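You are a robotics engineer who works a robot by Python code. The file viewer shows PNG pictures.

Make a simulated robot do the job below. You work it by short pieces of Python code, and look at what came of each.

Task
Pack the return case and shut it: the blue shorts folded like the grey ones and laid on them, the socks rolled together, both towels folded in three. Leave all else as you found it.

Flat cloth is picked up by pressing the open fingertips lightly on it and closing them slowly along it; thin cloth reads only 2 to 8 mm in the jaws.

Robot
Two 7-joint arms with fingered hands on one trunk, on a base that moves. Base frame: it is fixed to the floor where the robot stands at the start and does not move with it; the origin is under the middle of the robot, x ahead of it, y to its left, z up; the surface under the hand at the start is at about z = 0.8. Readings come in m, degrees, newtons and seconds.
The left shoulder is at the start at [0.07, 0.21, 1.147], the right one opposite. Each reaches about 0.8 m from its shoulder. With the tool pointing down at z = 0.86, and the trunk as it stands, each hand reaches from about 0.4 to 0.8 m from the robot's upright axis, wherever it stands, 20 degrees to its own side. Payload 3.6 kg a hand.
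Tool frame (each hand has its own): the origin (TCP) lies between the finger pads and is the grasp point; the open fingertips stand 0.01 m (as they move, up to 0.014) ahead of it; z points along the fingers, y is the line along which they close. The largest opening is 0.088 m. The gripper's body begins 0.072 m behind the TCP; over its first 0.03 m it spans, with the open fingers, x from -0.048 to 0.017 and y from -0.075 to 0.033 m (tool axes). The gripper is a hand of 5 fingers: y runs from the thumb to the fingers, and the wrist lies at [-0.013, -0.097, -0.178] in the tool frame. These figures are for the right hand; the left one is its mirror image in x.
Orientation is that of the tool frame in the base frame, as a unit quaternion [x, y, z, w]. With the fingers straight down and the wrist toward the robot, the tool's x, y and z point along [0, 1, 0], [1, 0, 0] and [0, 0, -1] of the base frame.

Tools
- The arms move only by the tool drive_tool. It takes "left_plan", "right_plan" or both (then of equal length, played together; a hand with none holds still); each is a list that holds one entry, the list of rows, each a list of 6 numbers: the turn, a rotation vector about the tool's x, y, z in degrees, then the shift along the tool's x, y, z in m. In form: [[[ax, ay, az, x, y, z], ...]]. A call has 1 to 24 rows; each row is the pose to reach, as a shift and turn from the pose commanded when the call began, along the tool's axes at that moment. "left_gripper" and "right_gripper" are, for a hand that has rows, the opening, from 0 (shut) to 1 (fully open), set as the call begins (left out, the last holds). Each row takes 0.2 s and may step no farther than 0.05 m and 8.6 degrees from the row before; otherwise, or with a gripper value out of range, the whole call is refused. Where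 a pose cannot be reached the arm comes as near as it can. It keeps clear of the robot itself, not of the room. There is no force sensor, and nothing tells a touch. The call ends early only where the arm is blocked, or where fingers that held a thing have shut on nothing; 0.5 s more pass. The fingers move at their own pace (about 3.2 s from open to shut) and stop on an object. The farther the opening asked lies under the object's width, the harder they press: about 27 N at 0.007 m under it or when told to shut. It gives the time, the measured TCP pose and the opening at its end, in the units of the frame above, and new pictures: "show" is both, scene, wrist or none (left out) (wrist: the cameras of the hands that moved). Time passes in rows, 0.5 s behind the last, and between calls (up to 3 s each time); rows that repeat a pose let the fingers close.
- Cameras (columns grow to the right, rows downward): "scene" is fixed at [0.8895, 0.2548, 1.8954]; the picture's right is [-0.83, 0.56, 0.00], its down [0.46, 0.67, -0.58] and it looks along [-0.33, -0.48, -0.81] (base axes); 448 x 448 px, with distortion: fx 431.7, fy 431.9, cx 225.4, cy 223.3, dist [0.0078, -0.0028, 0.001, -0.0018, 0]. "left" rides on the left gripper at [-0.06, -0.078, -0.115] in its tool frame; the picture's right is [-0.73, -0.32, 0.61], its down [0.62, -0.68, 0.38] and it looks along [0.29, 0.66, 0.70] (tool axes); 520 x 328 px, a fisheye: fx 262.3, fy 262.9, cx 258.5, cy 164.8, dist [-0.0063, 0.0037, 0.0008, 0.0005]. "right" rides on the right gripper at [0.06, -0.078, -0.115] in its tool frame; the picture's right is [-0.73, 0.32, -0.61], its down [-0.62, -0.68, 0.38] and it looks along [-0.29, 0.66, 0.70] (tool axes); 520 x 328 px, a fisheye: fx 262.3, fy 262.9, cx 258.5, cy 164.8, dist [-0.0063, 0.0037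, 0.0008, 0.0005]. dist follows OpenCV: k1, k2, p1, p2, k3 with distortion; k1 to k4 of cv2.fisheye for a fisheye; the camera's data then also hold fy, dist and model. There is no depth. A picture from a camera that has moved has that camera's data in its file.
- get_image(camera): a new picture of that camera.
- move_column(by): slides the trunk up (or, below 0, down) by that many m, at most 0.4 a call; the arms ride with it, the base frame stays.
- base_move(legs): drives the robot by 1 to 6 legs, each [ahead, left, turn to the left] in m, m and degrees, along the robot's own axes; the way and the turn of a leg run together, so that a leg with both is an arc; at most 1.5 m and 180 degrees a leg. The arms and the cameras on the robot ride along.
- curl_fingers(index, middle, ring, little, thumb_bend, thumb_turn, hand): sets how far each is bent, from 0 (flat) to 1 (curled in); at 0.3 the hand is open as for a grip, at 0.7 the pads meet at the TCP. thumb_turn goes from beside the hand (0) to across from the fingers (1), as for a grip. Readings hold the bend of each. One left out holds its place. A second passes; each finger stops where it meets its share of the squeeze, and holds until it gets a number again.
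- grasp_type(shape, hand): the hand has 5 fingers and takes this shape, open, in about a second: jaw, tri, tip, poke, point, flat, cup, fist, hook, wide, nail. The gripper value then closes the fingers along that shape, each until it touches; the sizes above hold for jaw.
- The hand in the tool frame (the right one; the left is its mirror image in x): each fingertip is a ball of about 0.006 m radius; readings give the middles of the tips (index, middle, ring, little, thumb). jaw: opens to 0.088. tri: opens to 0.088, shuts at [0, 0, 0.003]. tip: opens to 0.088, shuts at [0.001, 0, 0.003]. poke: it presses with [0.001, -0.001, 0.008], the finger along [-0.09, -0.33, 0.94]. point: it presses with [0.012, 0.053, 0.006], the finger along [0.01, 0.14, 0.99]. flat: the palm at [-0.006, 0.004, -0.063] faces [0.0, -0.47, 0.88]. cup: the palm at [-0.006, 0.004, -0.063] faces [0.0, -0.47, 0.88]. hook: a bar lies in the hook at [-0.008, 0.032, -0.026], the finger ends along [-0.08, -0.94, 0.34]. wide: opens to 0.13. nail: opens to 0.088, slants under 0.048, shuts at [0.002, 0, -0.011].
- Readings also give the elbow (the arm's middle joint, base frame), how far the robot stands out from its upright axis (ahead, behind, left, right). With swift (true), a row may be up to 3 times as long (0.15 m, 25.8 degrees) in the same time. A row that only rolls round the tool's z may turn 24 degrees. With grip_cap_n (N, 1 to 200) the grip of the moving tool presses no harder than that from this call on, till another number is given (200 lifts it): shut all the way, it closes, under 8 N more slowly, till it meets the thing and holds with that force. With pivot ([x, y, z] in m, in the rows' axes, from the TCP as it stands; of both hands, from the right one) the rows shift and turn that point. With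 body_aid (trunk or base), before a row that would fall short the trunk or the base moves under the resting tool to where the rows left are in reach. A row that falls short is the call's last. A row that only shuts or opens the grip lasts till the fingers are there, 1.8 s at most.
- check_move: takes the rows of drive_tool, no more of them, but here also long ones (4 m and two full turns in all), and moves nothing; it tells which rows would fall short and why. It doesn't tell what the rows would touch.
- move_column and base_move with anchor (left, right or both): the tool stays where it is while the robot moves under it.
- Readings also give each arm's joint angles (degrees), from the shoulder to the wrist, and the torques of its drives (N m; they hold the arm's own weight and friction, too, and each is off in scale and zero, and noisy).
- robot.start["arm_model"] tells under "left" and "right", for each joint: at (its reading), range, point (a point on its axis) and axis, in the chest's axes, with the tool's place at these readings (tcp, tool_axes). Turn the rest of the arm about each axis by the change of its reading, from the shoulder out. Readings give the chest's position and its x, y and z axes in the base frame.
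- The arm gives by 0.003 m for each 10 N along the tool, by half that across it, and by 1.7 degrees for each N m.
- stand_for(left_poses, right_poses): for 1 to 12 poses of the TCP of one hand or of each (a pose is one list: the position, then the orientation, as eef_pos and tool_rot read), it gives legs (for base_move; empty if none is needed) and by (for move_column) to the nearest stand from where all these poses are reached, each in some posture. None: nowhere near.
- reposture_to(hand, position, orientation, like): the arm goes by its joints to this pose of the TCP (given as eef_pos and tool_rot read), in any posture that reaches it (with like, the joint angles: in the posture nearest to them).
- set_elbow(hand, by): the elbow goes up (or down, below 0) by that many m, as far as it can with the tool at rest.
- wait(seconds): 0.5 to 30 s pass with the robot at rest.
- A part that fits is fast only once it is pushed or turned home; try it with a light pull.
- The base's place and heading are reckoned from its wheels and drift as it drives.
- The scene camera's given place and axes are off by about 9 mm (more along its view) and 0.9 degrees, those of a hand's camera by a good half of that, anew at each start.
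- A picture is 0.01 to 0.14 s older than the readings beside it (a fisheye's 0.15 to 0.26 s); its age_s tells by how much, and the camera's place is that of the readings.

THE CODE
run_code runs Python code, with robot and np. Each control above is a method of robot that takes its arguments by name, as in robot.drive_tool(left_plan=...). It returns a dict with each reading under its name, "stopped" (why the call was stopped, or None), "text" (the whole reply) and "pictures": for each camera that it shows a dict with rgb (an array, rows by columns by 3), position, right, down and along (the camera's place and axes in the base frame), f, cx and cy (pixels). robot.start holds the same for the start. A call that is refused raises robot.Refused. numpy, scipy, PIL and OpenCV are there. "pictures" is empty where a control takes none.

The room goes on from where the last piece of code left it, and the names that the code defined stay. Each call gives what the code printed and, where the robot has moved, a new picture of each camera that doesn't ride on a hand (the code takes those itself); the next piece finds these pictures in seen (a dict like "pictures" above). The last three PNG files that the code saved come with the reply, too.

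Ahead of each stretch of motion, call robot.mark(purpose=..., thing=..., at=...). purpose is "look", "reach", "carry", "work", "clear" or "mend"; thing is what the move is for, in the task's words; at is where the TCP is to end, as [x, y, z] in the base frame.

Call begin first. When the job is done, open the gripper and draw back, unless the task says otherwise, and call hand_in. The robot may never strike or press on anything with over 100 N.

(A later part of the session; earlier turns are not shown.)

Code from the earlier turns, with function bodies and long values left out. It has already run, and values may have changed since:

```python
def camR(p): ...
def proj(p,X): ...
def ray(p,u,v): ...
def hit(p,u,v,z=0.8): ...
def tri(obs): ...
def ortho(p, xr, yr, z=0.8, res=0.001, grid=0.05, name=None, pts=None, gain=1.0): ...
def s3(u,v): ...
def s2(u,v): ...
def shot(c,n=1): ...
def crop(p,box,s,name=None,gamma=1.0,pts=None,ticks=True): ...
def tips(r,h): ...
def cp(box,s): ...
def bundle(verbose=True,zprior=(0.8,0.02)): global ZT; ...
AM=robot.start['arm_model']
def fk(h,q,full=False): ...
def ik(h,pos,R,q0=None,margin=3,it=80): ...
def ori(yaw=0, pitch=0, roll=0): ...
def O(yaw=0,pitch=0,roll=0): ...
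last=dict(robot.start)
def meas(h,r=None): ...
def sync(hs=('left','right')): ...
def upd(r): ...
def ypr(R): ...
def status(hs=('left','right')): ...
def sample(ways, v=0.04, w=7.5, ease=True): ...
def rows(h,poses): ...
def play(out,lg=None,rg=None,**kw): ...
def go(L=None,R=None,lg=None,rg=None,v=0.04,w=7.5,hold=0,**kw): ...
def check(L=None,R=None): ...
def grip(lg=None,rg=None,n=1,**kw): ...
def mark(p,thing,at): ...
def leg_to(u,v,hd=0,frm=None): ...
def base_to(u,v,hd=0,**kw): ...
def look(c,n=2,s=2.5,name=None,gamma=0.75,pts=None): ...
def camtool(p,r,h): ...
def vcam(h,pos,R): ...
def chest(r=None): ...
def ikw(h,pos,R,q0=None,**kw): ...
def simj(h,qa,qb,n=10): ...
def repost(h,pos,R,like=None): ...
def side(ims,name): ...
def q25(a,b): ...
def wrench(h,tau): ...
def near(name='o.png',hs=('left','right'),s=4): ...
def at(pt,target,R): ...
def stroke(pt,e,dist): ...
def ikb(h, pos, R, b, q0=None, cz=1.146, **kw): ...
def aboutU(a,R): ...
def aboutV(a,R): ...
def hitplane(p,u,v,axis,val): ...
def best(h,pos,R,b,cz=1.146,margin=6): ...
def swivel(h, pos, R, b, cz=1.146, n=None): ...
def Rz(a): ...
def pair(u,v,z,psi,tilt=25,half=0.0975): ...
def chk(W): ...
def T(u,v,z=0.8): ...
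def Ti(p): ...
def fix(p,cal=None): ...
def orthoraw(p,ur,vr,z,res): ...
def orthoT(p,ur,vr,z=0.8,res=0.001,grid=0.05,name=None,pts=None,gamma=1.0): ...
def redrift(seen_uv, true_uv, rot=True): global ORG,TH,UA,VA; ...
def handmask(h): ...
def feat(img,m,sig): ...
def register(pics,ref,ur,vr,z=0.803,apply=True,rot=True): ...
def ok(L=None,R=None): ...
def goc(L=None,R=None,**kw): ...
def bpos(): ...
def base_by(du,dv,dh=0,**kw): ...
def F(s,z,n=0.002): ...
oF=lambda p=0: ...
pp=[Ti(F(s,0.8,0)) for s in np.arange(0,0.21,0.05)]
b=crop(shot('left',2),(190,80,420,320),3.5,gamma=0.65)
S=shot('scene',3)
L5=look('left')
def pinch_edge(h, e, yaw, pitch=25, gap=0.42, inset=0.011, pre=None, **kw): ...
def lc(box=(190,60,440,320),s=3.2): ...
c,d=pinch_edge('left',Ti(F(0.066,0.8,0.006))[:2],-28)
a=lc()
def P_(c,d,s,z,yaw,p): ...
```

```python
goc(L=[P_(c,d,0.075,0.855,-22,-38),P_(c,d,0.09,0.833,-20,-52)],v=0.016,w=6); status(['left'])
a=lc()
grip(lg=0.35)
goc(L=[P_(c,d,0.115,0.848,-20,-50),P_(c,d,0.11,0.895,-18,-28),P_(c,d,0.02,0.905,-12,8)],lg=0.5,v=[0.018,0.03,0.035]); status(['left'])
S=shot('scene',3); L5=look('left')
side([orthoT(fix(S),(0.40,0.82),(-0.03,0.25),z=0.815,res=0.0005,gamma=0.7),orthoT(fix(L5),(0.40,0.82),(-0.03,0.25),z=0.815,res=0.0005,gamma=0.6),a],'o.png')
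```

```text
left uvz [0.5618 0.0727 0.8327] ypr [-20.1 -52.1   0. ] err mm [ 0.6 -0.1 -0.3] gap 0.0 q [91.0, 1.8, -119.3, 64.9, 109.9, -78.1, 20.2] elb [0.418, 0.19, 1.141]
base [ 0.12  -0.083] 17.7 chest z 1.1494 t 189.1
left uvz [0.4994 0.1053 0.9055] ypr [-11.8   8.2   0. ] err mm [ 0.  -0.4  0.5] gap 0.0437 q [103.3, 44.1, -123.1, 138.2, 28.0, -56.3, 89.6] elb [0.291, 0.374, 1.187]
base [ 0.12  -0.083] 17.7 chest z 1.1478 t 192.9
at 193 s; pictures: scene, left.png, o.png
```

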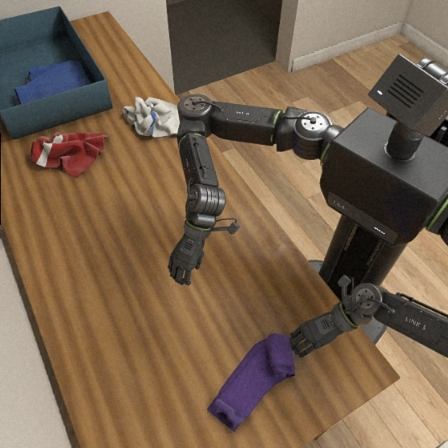

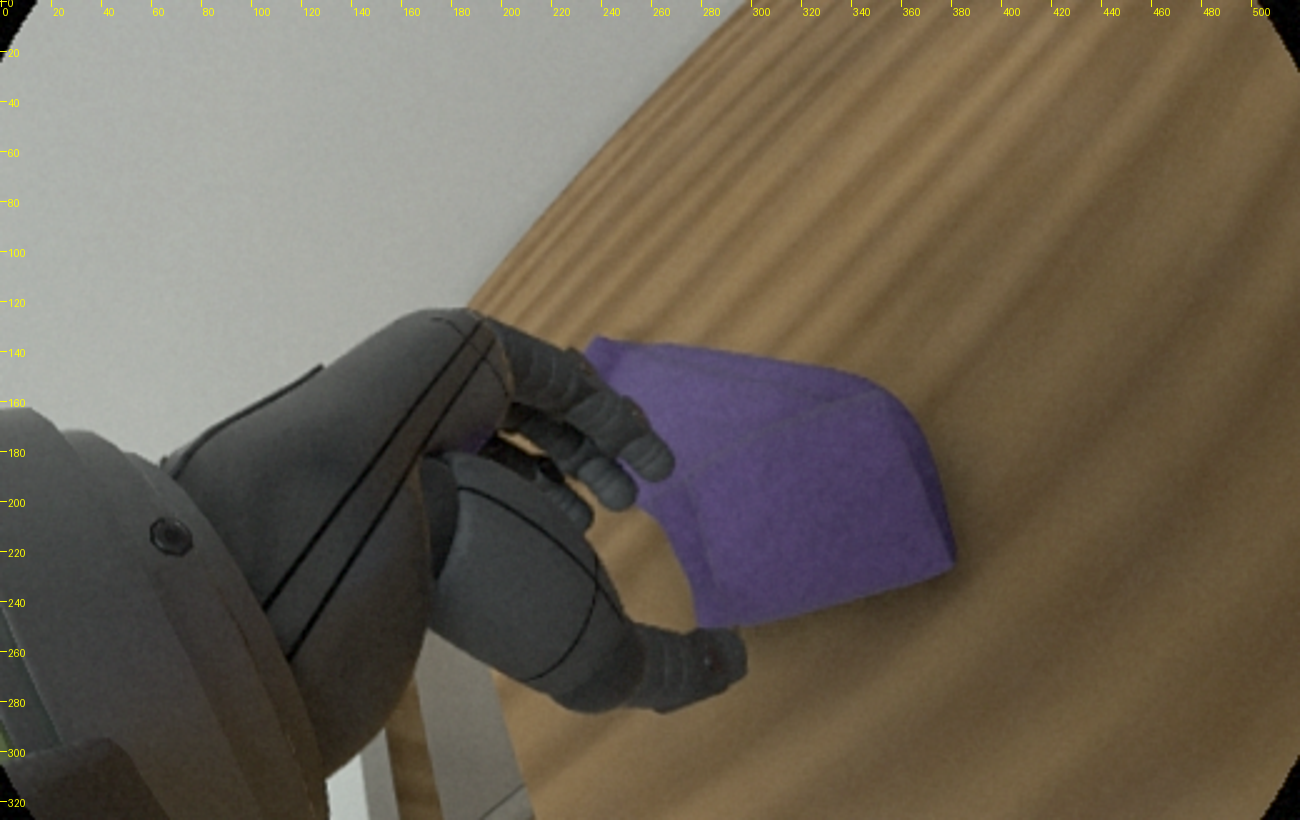

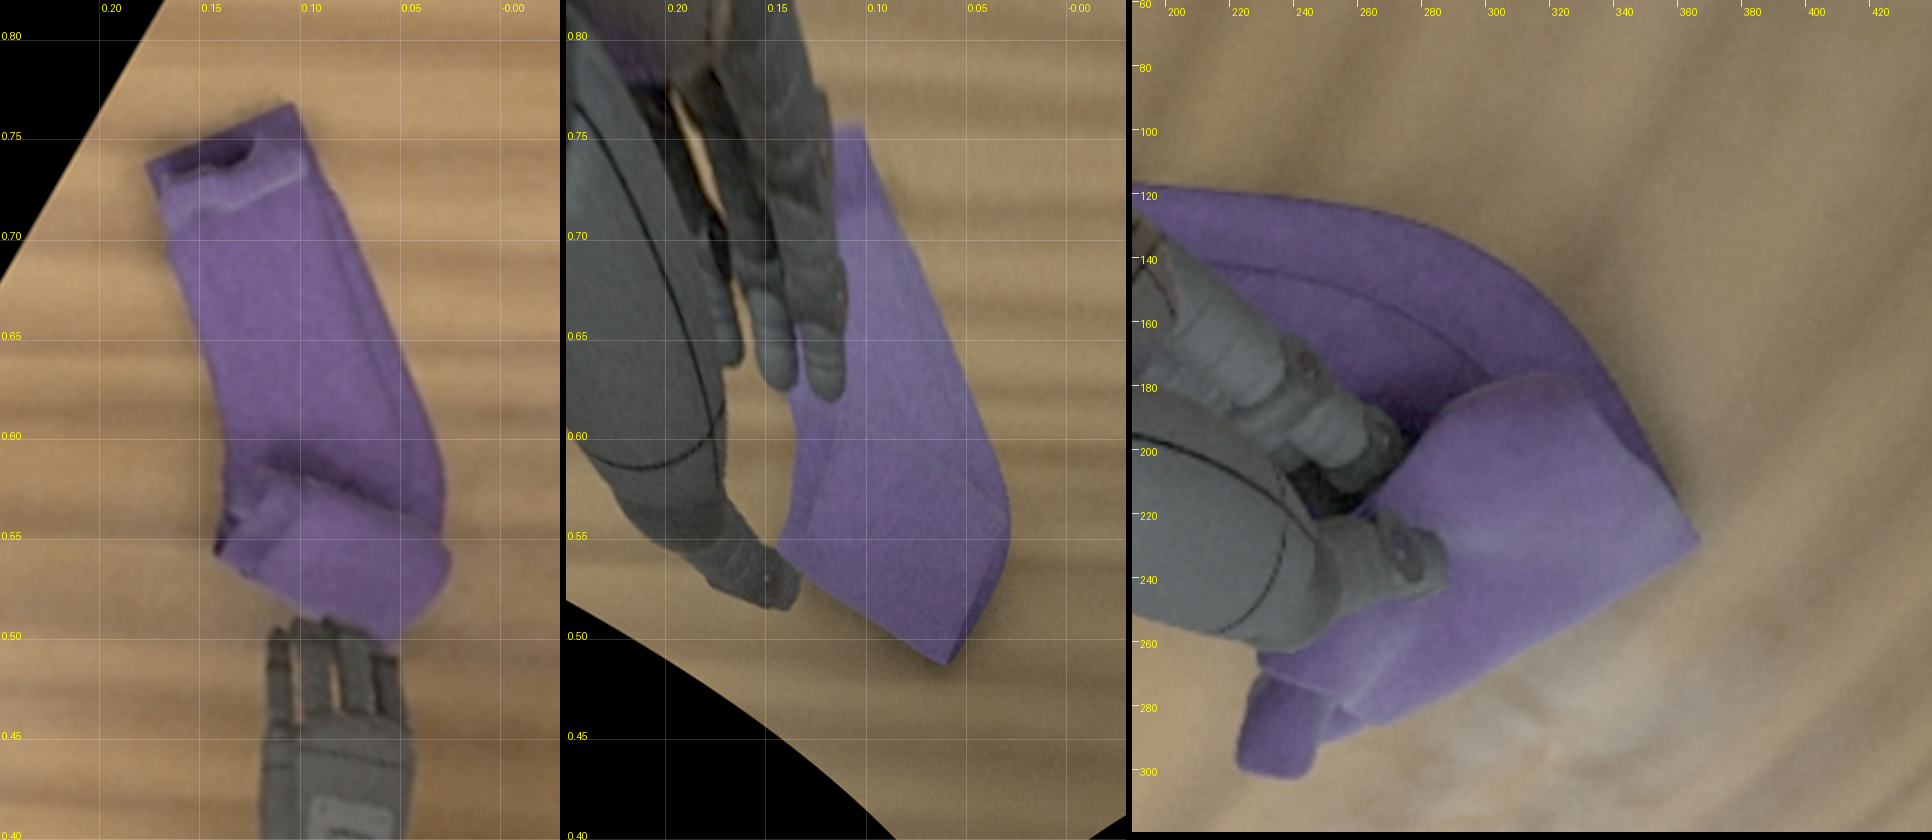

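```python
mark('work','socks',T(0.62,0.10,0.84))
base_to(0.195,-0.10,17.7); status(['left'])
L5=shot('left',2); S=shot('scene',2)
side([orthoT(fix(S),(0.40,0.82),(-0.03,0.25),z=0.808,res=0.0005,gamma=0.7),orthoT(fix(L5),(0.40,0.82),(-0.03,0.25),z=0.808,res=0.0005,gamma=0.6)],'o.png')
c=np.array([0.526,0.095])
W=[(T(0.526,0.095,0.822),O(-30,25)),(T(0.533,0.091,0.845),O(-25,10)),(T(0.565,0.085,0.872),O(-8,-15)),(T(0.605,0.095,0.862),O(10,-36)),(T(0.622,0.102,0.84),O(20,-48))]
print(ok(L=W))
```

```text
left uvz [0.5751 0.0896 0.9057] ypr [-11.8   8.    0.1] err mm [0. 0. 0.] gap 0.0437 q [103.4, 44.1, -123.1, 138.2, 28.2, -56.4, 89.5] elb [0.367, 0.355, 1.187]
base [ 0.194 -0.102] 17.4 chest z 1.1479 t 194.6
True
at 195 s; pictures: scene, o.png
```

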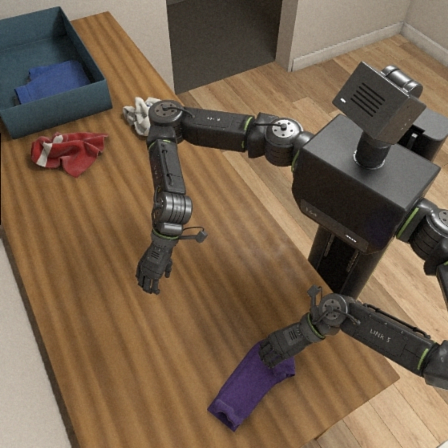

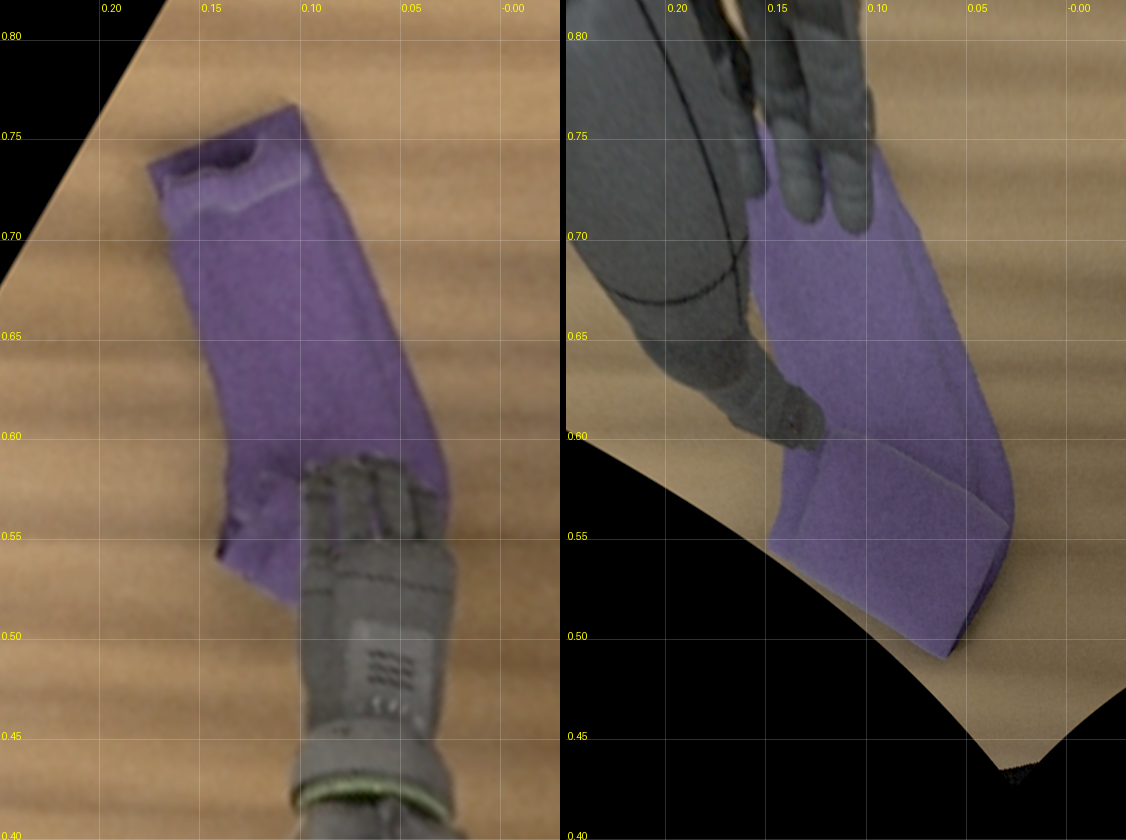

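```python
c,d=pinch_edge('left',(0.516,0.097),-30,gap=0.52,pre=[(T(0.515,0.105,0.885),O(-25,20))]); status(['left']); print(c,last['left_fingertips'])
a=lc()
goc(L=[(T(0.535,0.089,0.845),O(-25,10)),(T(0.565,0.085,0.872),O(-8,-15)),(T(0.603,0.095,0.864),O(10,-36)),(T(0.62,0.102,0.842),O(20,-48))],v=0.016,w=6); status(['left'])
S=shot('scene',2); side([a,lc(),crop(S,(190,320,320,440),6,gamma=0.7)],'o.png')
```

```text
['left hand would fall short: row 1 (row 1: joint 4 at its end (1 is at the shoulder); short by 0.028 m and 7.0 degrees; another posture of the arm reaches the last pose; with body_aid the robot looks for a place from which the rows are in reach)']
Traceback (most recent call last):
  File "code78", line 2, in <module>
    c,d=pinch_edge('left',(0.516,0.097),-30,gap=0.52,pre=[(T(0.515,0.105,0.885),O(-25,20))]); status(['left']); print(c,last['left_fingertips'])
        ~~~~~~~~~~^^^^^^^^^^^^^^^^^^^^^^^^^^^^^^^^^^^^^^^^^^^^^^^^^^^^^^^^^^^^^^^^^^^^^^^^^^
  File "code75", line 7, in pinch_edge
    goc(v=[0.035]*(len(W)-1)+[0.014],**k)
    ~~~^^^^^^^^^^^^^^^^^^^^^^^^^^^^^^^^^^
  File "code65", line 12, in goc
    if not ok(L,R): raise RuntimeError('not in reach')
                    ^^^^^^^^^^^^^^^^^^^^^^^^^^^^^^^^^^
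RuntimeError: not in reach
at 195 s; pictures: scene
```

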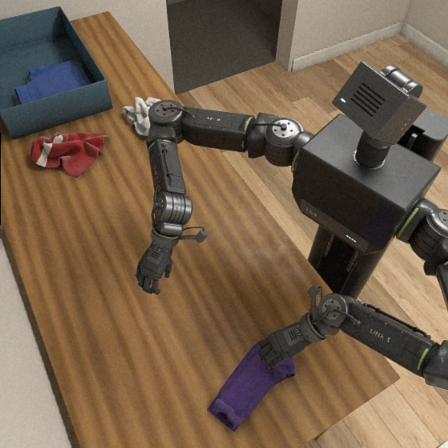

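```python
c,d=pinch_edge('left',(0.516,0.097),-32,gap=0.52,pitch=22,pre=[(T(0.54,0.094,0.87),O(-28,14))]); status(['left']); print(c,last['left_fingertips'])
a=lc()
goc(L=[(T(0.538,0.087,0.845),O(-27,5)),(T(0.565,0.085,0.872),O(-10,-18)),(T(0.603,0.095,0.864),O(8,-36)),(T(0.62,0.102,0.842),O(18,-48))],v=0.016,w=6); status(['left'])
S=shot('scene',2); side([a,lc(),crop(S,(190,320,320,440),6,gamma=0.7)],'o.png')
```

```text
left uvz [0.5295 0.089  0.8178] ypr [-32.2  22.6   0.4] err mm [ 1.1 -0.2  4.9] gap 0.0 q [71.9, 60.6, -119.2, 133.2, -20.6, -31.3, 86.1] elb [0.28, 0.392, 1.081]
base [ 0.194 -0.102] 17.4 chest z 1.1479 t 200.7
[0.52842666 0.08923496] [[-0.0053, 0.0063, 0.0051], [0.007, 0.0044, 0.0041], [0.0234, 0.002, 0.0005], [0.035, 0.0001, -0.01], [-0.0009, -0.0094, 0.0037]]
left uvz [0.6213 0.1015 0.8421] ypr [ 17.8 -47.9  -0.1] err mm [ 1.3 -0.5  0.1] gap 0.0 q [95.6, 19.5, -120.1, 81.9, 110.1, -68.8, 54.8] elb [0.459, 0.259, 1.163]
base [ 0.194 -0.102] 17.4 chest z 1.1479 t 204.5
at 205 s; pictures: scene
```

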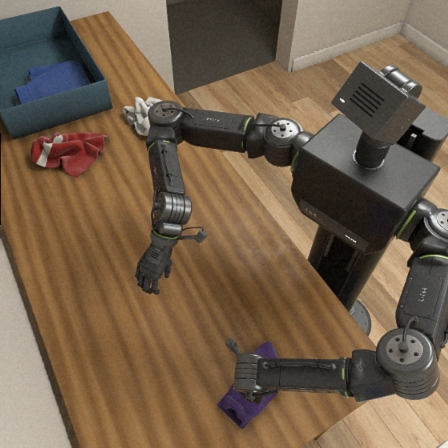

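```python
L5=look('left'); side([a,crop(S,(190,320,320,440),6,gamma=0.7)],'o2.png'); R5=look('right')
```

```text
at 209 s; pictures: left.png, o2.png, right.png
```

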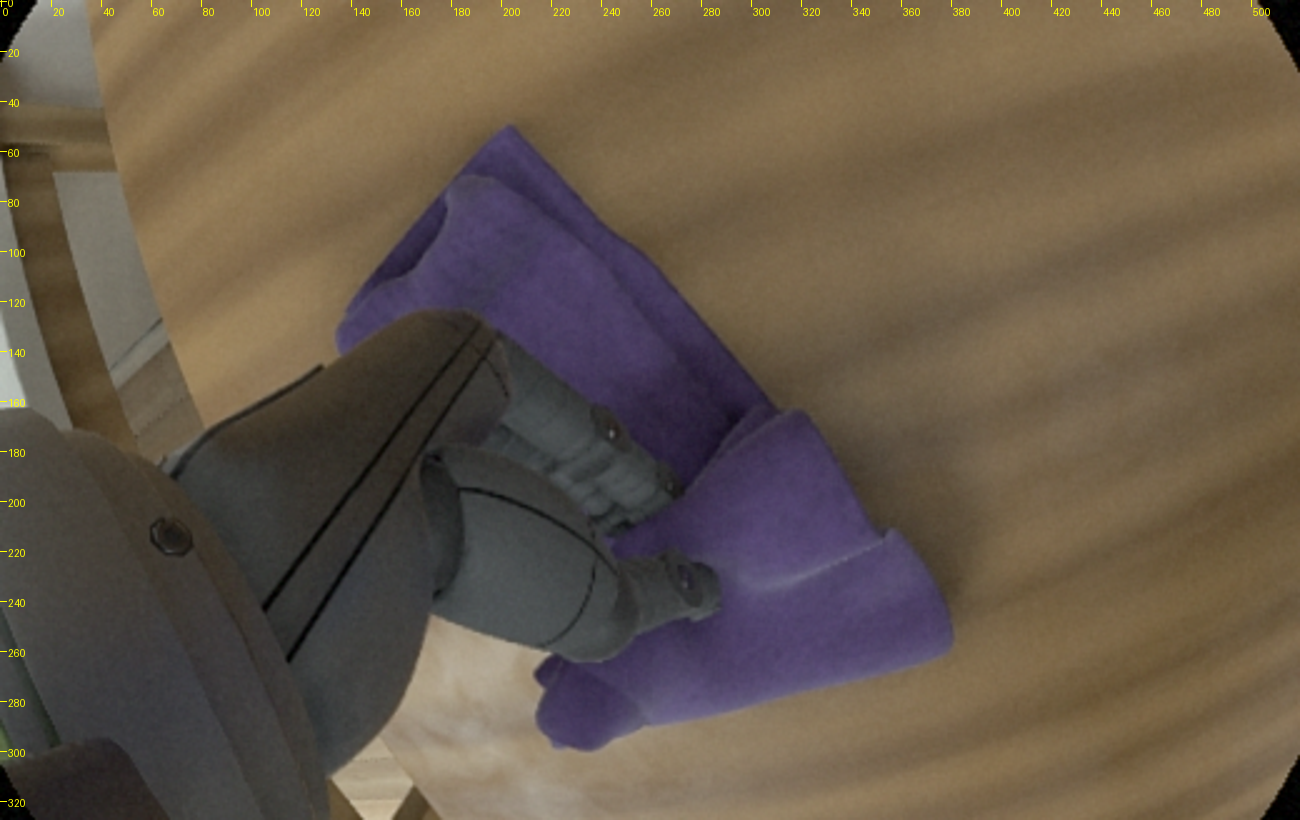

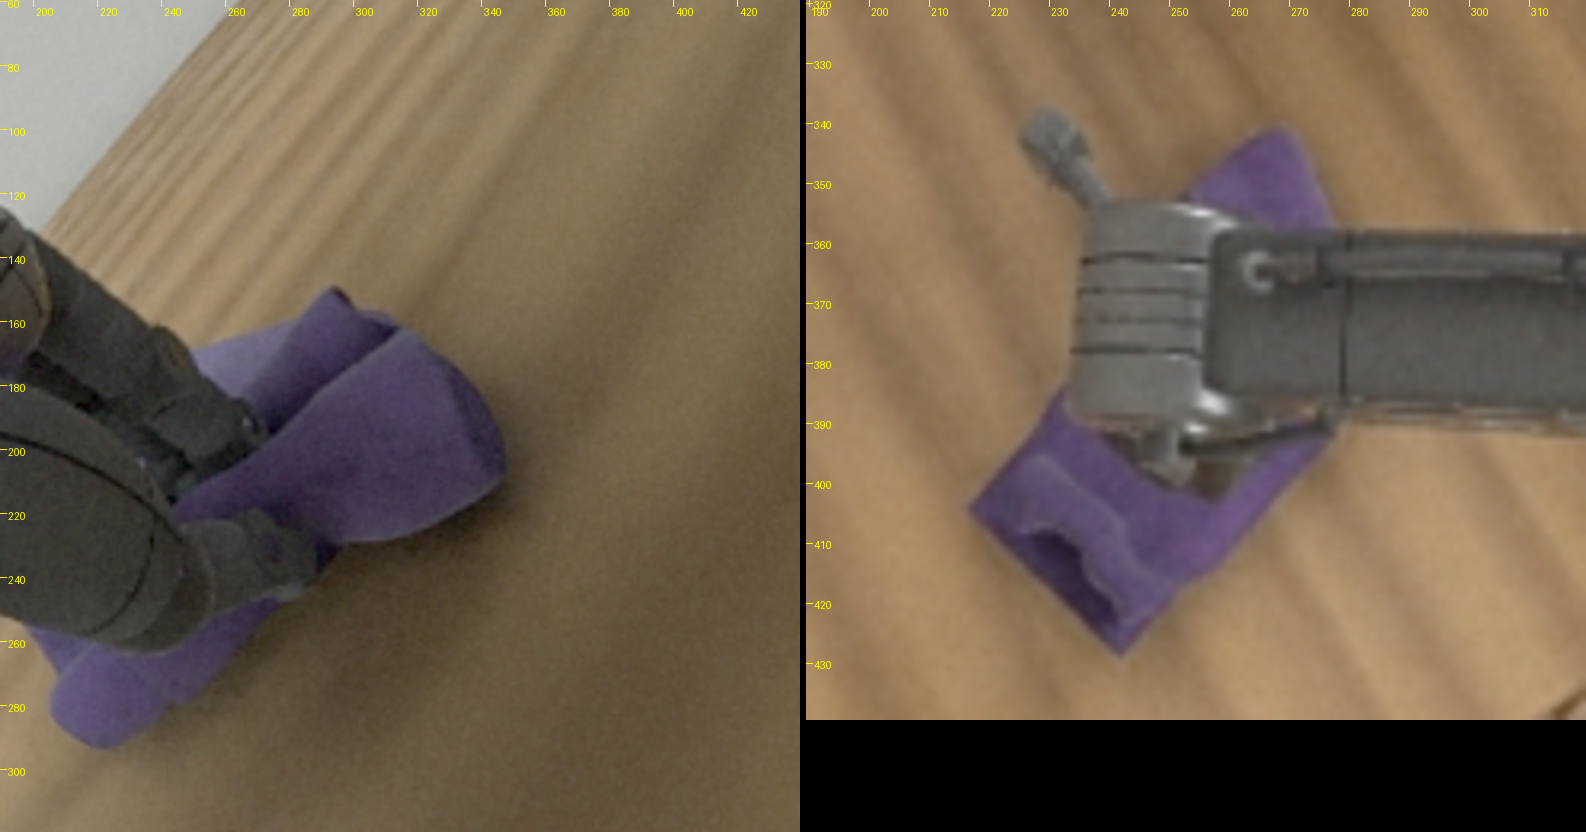

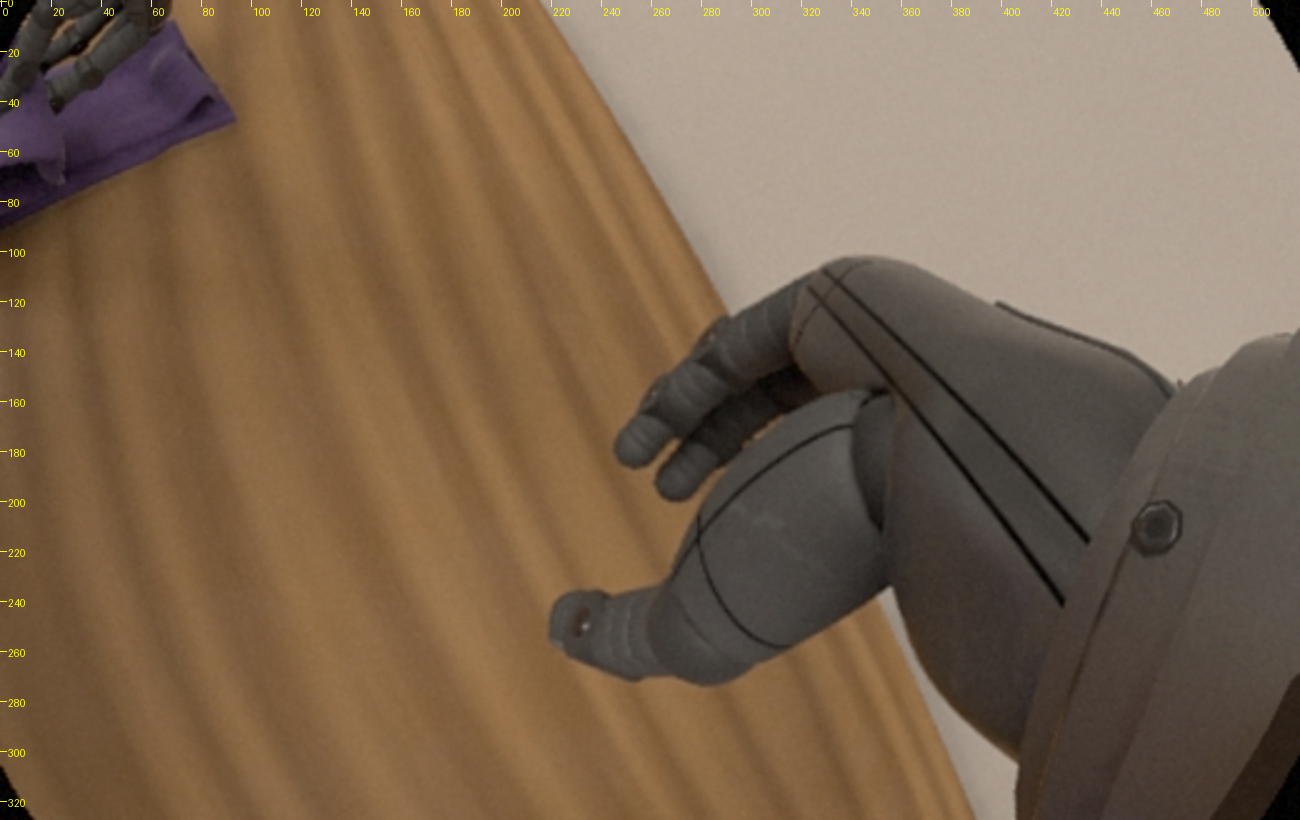

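```python
tp=[Ti(p) for p in tips(last,'left')]
side([orthoT(fix(S),(0.50,0.82),(-0.02,0.26),z=0.808,res=0.0005,gamma=0.7,pts=tp),orthoT(fix(L5),(0.50,0.82),(-0.02,0.26),z=0.808,res=0.0005,gamma=0.6,pts=tp),orthoT(fix(L5),(0.50,0.82),(-0.02,0.26),z=0.83,res=0.0005,gamma=0.6,pts=tp)],'o3.png')
```

```text
at 209 s; pictures: o3.png
```

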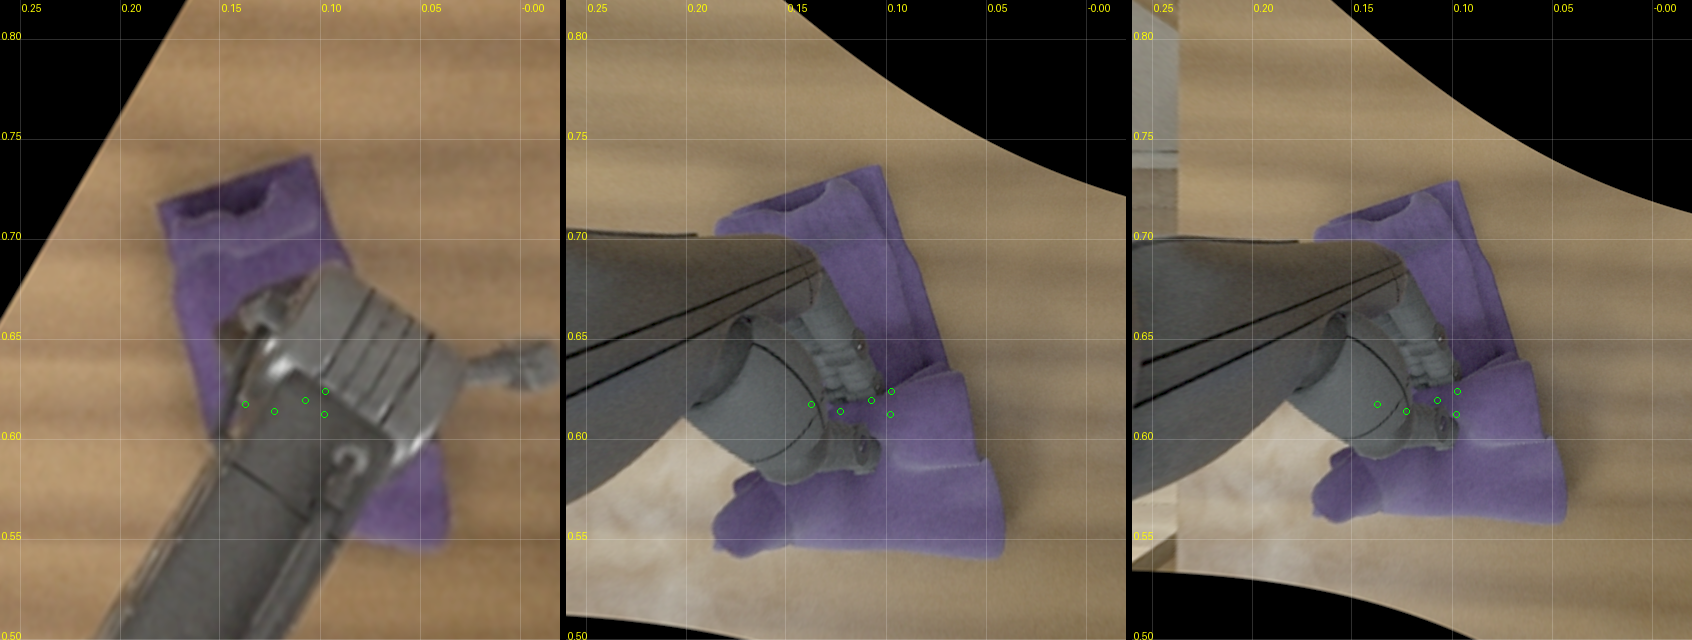

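```python
goc(L=[(T(0.622,0.103,0.836),O(20,-50))],lg=0.35,hold=4)
goc(L=[(T(0.645,0.111,0.85),O(20,-48)),(T(0.635,0.108,0.90),O(14,-28)),(T(0.575,0.10,0.90),O(2,0))],lg=0.6,v=[0.018,0.03,0.035]); status(['left'])
S=shot('scene',3); L5=look('left')
side([orthoT(fix(S),(0.48,0.80),(-0.02,0.26),z=0.82,res=0.0005,gamma=0.7),orthoT(fix(L5),(0.48,0.80),(-0.02,0.26),z=0.82,res=0.0005,gamma=0.6)],'o.png')
```

```text
left uvz [0.5753 0.0997 0.8999] ypr [ 1.8  0.1 -0.2] err mm [ 0.3 -0.3 -0.1] gap 0.053 q [109.4, 36.6, -126.3, 135.0, 41.5, -61.6, 100.2] elb [0.392, 0.329, 1.218]
base [ 0.194 -0.102] 17.4 chest z 1.148 t 216.1
at 216 s; pictures: scene, left.png, o.png
```

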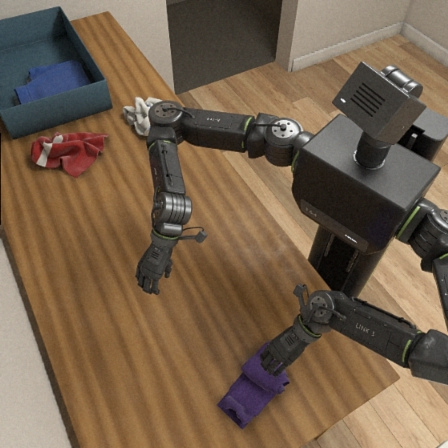

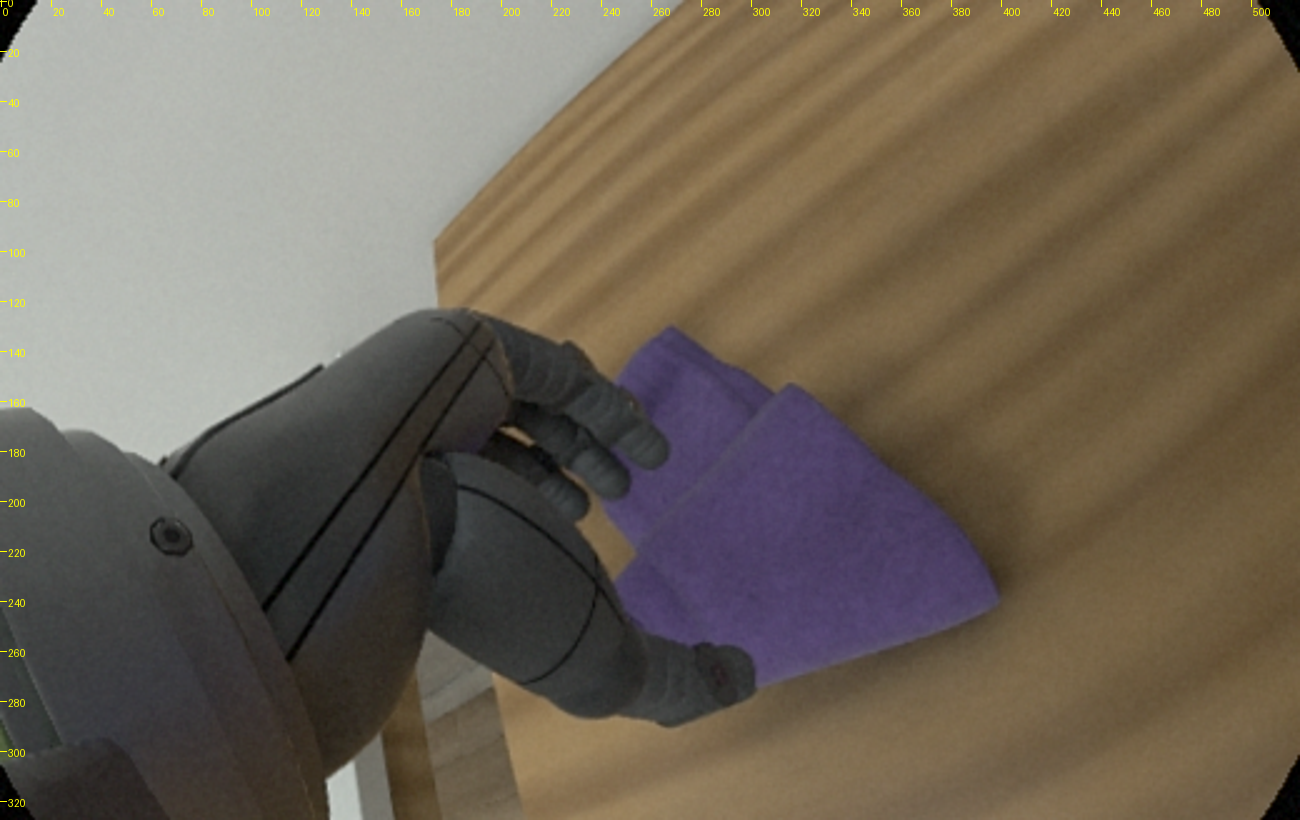

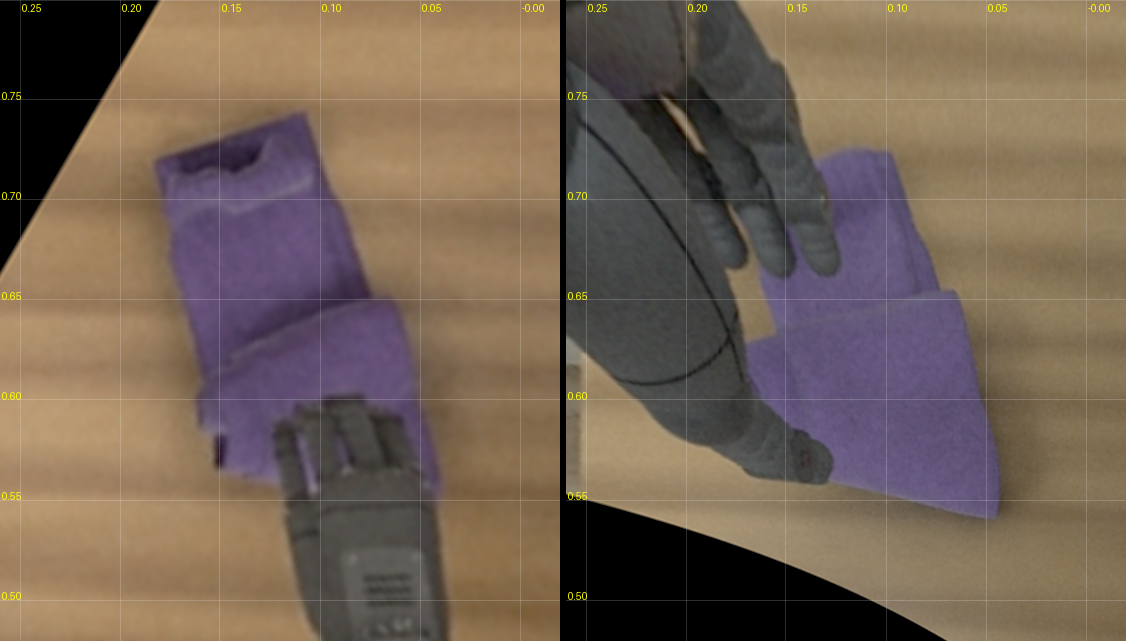

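```python
import inspect
print(status(['left','right']))
```

```text
left uvz [0.5753 0.0997 0.8999] ypr [ 1.8  0.1 -0.2] err mm [ 0.3 -0.3 -0.1] gap 0.053 q [109.4, 36.6, -126.3, 135.0, 41.5, -61.6, 100.2] elb [0.392, 0.329, 1.218]
right uvz [ 0.7369 -0.1769  0.96  ] ypr [30.2  0.2 -0. ] err mm [ 0.6  0.2 -0.4] gap 0.0347 q [79.6, 69.2, -80.1, 124.0, 60.7, -65.1, 47.0] elb [0.509, -0.532, 1.129]
base [ 0.194 -0.102] 17.4 chest z 1.148 t 216.1
None
at 216 s; pictures: none, as the robot has not moved
```

```python
S=shot('scene',4)
pc=proj(fix(S),[T(0.62,0.11,0.81)]); print(pc)
x,y=pc[0]
crop(S,(int(x-50),int(y-50),int(x+50),int(y+50)),9,'a.png',gamma=0.75)
pL=look('left'); pR=look('right')
```

```text
[[260.75661469 379.36981729]]
at 216 s; pictures: a.png, left.png, right.png
```

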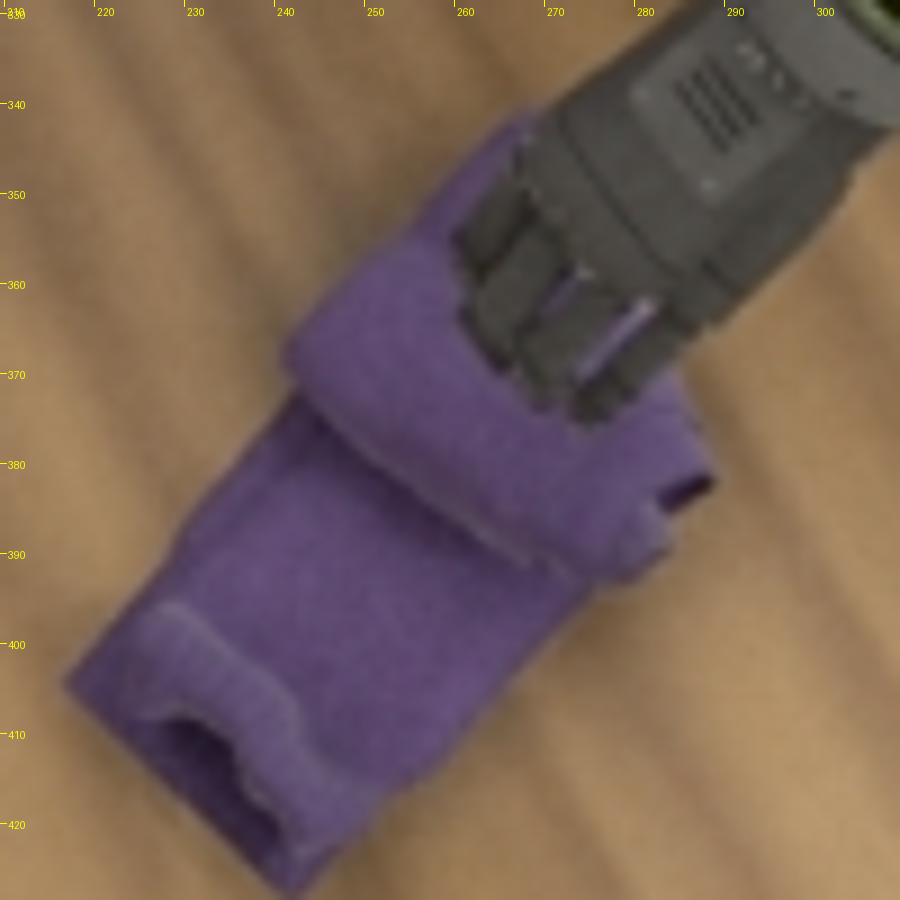

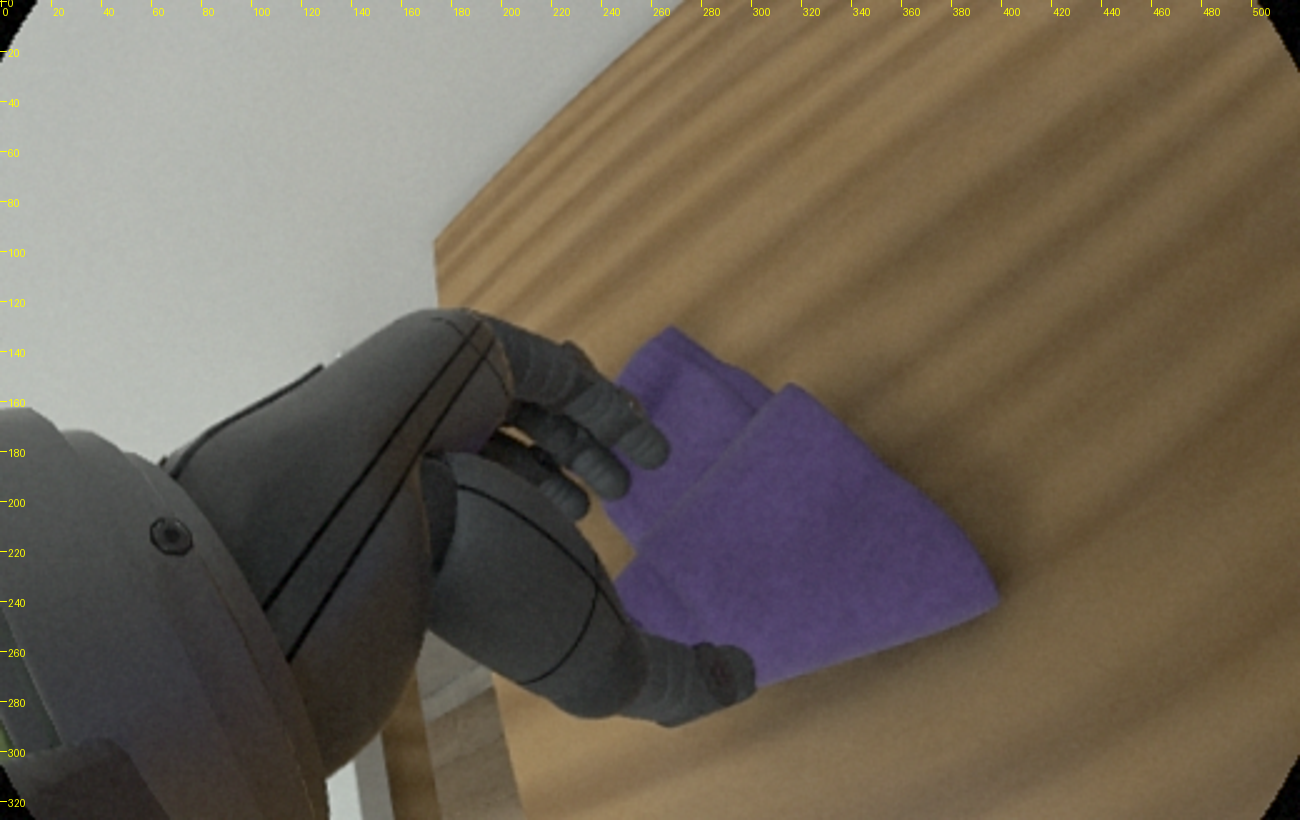

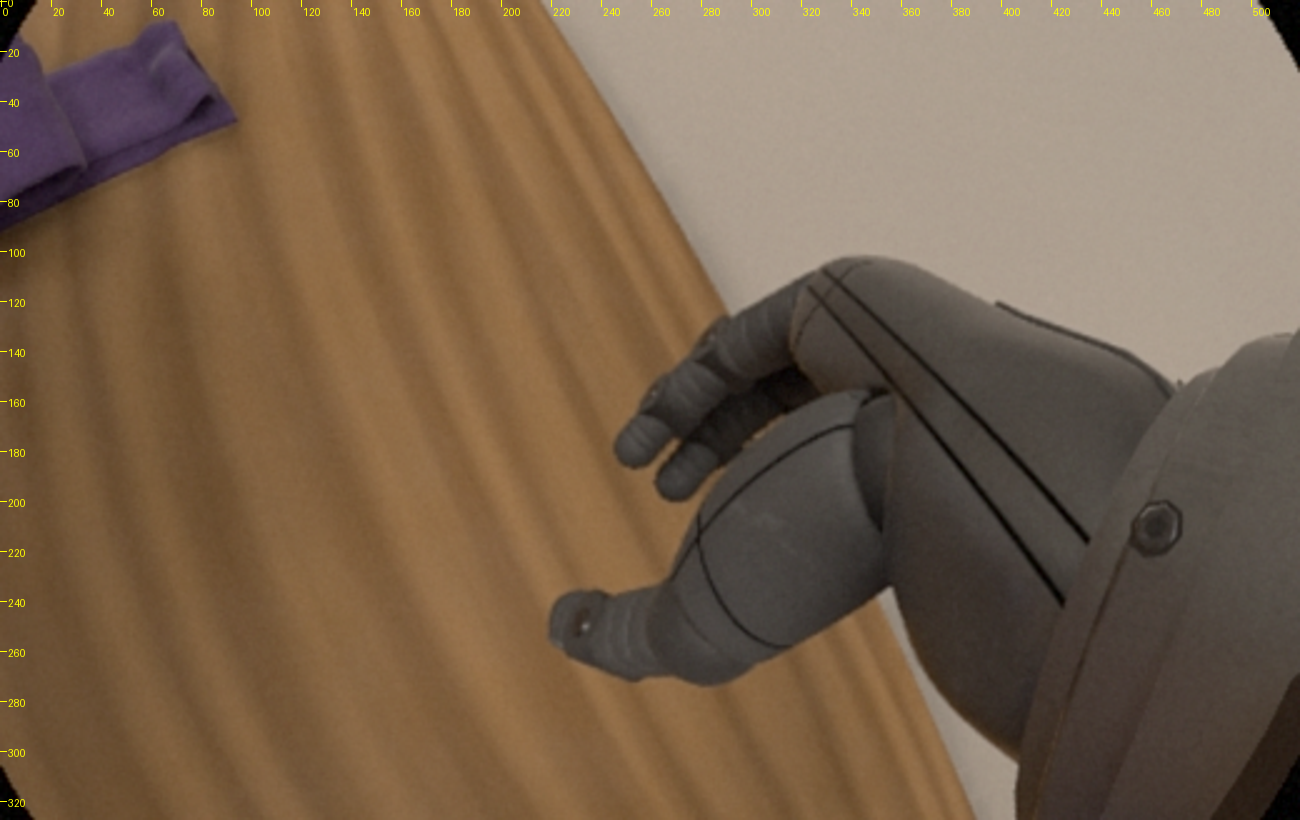

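```python
a=orthoT(fix(S),(0.48,0.80),(-0.02,0.26),0.825,0.0005,gamma=0.75)
b=orthoT(fix(pL),(0.48,0.80),(-0.02,0.26),0.825,0.0005,gamma=0.75)
side([a,b],'a.png')
```

```text
at 216 s; pictures: a.png
```

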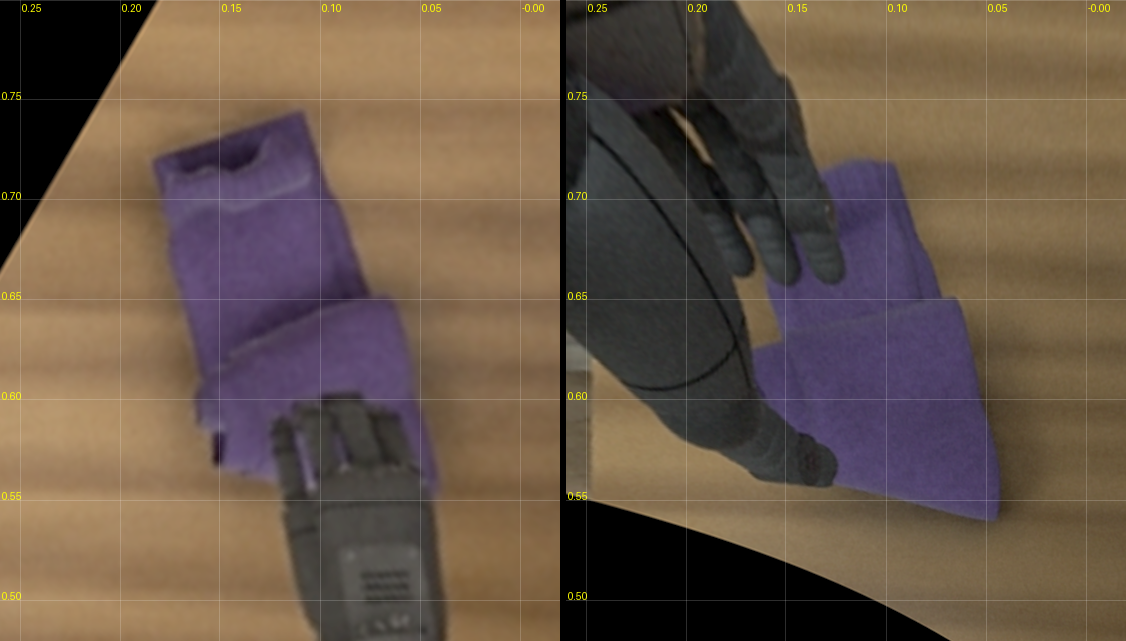

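```python
def flipW(e,yaw,L,pitch=25,gap=0.5,inset=0.011):
    d=np.array([np.cos(np.radians(yaw)),np.sin(np.radians(yaw))]); y=gap*0.044+0.006; p=np.radians(pitch)
    c=np.array(e)+d*(-inset+y*np.cos(p)-0.003*np.sin(p))
    return [P_(c,d,0,0.813,yaw,pitch),P_(c,d,0.008,0.843,yaw,8),P_(c,d,0.45*L,0.872,yaw,-15),P_(c,d,0.83*L,0.862,yaw,-37),P_(c,d,L,0.838,yaw,-50),P_(c,d,L+0.02,0.87,yaw,-40)]
for b in [(0.194,-0.102,17.4),(0.23,-0.09,17.4),(0.26,-0.08,17.4),(0.29,-0.08,17.4)]:
    print(b)
    for e,yaw,L in [((0.558,0.118),15,0.105),((0.64,0.14),18,0.09)]:
        W=flipW(e,yaw,L)
        print('  ',[ (swivel('left',*W[i],b) or [None])[0] and swivel('left',*W[i],b)[0][0] for i in (0,2,4,5)])
```

```text
(0.194, -0.102, 17.4)
   [13, 23, 4, 10]
   [16, 25, None, None]
(0.23, -0.09, 17.4)
   [8, 19, 8, 13]
   [14, 24, 0, 7]
(0.26, -0.08, 17.4)
   [5, 16, 11, 15]
   [13, 22, 4, 10]
(0.29, -0.08, 17.4)
   [1, 9, 14, 17]
   [11, 20, 8, 13]
at 216 s; pictures: none, as the robot has not moved
```

```python
mark('reach','socks',T(0.57,0.12,0.813))
base_to(0.26,-0.08,17.4,anchor='left'); print(bpos()); status(['left'])
yaw=15
c,d=pinch_edge('left',(0.558,0.118),yaw,pitch=25,gap=0.52)
status(['left'])
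mark('work','socks',T(*(c+0.105*d),0.838))
goc(L=[P_(c,d,0.008,0.843,yaw,8),P_(c,d,0.047,0.874,yaw,-15)],v=0.025)
S=shot('scene',3); crop(S,(int(x-50),int(y-50),int(x+50),int(y+50)),7,'a.png',gamma=0.75)
pL=look('left'); pR=look('right'); status(['left'])
```

```text
(np.float64(0.24092942710108278), np.float64(-0.08483006353311857), np.float64(17.33542484665639))
left uvz [0.5759 0.1001 0.9   ] ypr [ 1.8 -0.1 -0.2] err mm [0. 0. 0.] gap 0.053 q [108.5, 36.4, -126.4, 143.3, 38.2, -68.4, 106.5] elb [0.437, 0.341, 1.215]
base [ 0.241 -0.085] 17.3 chest z 1.1483 t 217.8
['left hand would fall short: row 1, 2 (row 1: joint 4 at its end (1 is at the shoulder); short by 0.047 m and 25.0 degrees; another posture of the arm reaches the last pose; with body_aid the robot looks for a place from which the rows are in reach)']
Traceback (most recent call last):
  File "code87", line 4, in <module>
    c,d=pinch_edge('left',(0.558,0.118),yaw,pitch=25,gap=0.52)
        ~~~~~~~~~~^^^^^^^^^^^^^^^^^^^^^^^^^^^^^^^^^^^^^^^^^^^^
  File "code75", line 7, in pinch_edge
    goc(v=[0.035]*(len(W)-1)+[0.014],**k)
    ~~~^^^^^^^^^^^^^^^^^^^^^^^^^^^^^^^^^^
  File "code65", line 12, in goc
    if not ok(L,R): raise RuntimeError('not in reach')
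                    ^^^^^^^^^^^^^^^^^^^^^^^^^^^^^^^^^^
RuntimeError: not in reach
at 218 s; pictures: scene
```

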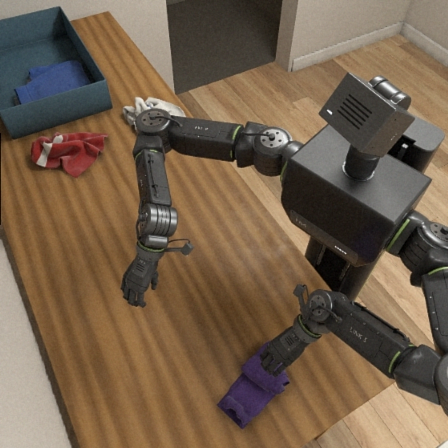

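```python
print(AM['left']['range'])
for p in (25,18,12,6):
    W=flipW((0.558,0.118),15,0.105,pitch=p,gap=0.52)
    pre=(W[0][0]+np.array([0,0,0.04]),W[0][1])
    print(p, ikw('left',*pre), ikw('left',*W[0]), ok([pre]+W))
```

```text
[[-66.0, 170.0], [-23.0, 147.0], [-147.0, 147.0], [2.0, 144.0], [-164.0, 164.0], [-81.0, 81.0], [-172.0, 172.0]]
['left hand would fall short: row 1, 2, 3 (row 1: joint 4 at its end (1 is at the shoulder); short by 0.045 m and 25.0 degrees; another posture of the arm reaches the last pose; with body_aid the robot looks for a place from which the rows are in reach)']
25 (array([ -0.3,  33.4, -49.9, 141. , -30.6, -78. ,  56.2]), np.float64(0.009), array([0.216, 0.284, 0.88 ])) (array([  7.6,  41.2, -62.3, 136.6, -32.7, -78. ,  70.7]), np.float64(0.0), array([0.234, 0.323, 0.904])) False
['left hand would fall short: row 1, 2, 3 (row 1: joint 4 at its end (1 is at the shoulder); short by 0.042 m and 18.0 degrees; another posture of the arm reaches the last pose; with body_aid the robot looks for a place from which the rows are in reach)']
18 (array([ 106.3,   28.3, -144. ,  141. ,   12.4,  -78. ,  134.4]), np.float64(0.0397), array([0.466, 0.341, 1.204])) (array([  95.9,   31.2, -144. ,  135.6,    3. ,  -78. ,  132.4]), np.float64(0.0421), array([0.461, 0.354, 1.153])) False
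['left hand would fall short: row 1, 2 (row 1: joint 3, 4, 6 at its end (1 is at the shoulder); short by 0.004 m and 1.0 degrees; another posture of the arm reaches the last pose; with body_aid the robot looks for a place from which the rows are in reach)']
12 (array([ 108.6,   22.3, -144. ,  141. ,   20.3,  -78. ,  138.3]), np.float64(0.017), array([0.484, 0.315, 1.219])) (array([  99.2,   25.4, -144. ,  135.9,   12.7,  -78. ,  135.4]), np.float64(0.0218), array([0.481, 0.331, 1.171])) False
6 (array([ 105.7,   26.2, -139.3,  141. ,   24.7,  -78. ,  132.1]), np.float64(0.0012), array([0.475, 0.331, 1.204])) (array([ 100.2,   22.8, -143.4,  136.5,   18.7,  -78. ,  136.3]), np.float64(0.0001), array([0.489, 0.32 , 1.177])) True
at 218 s; pictures: scene
```

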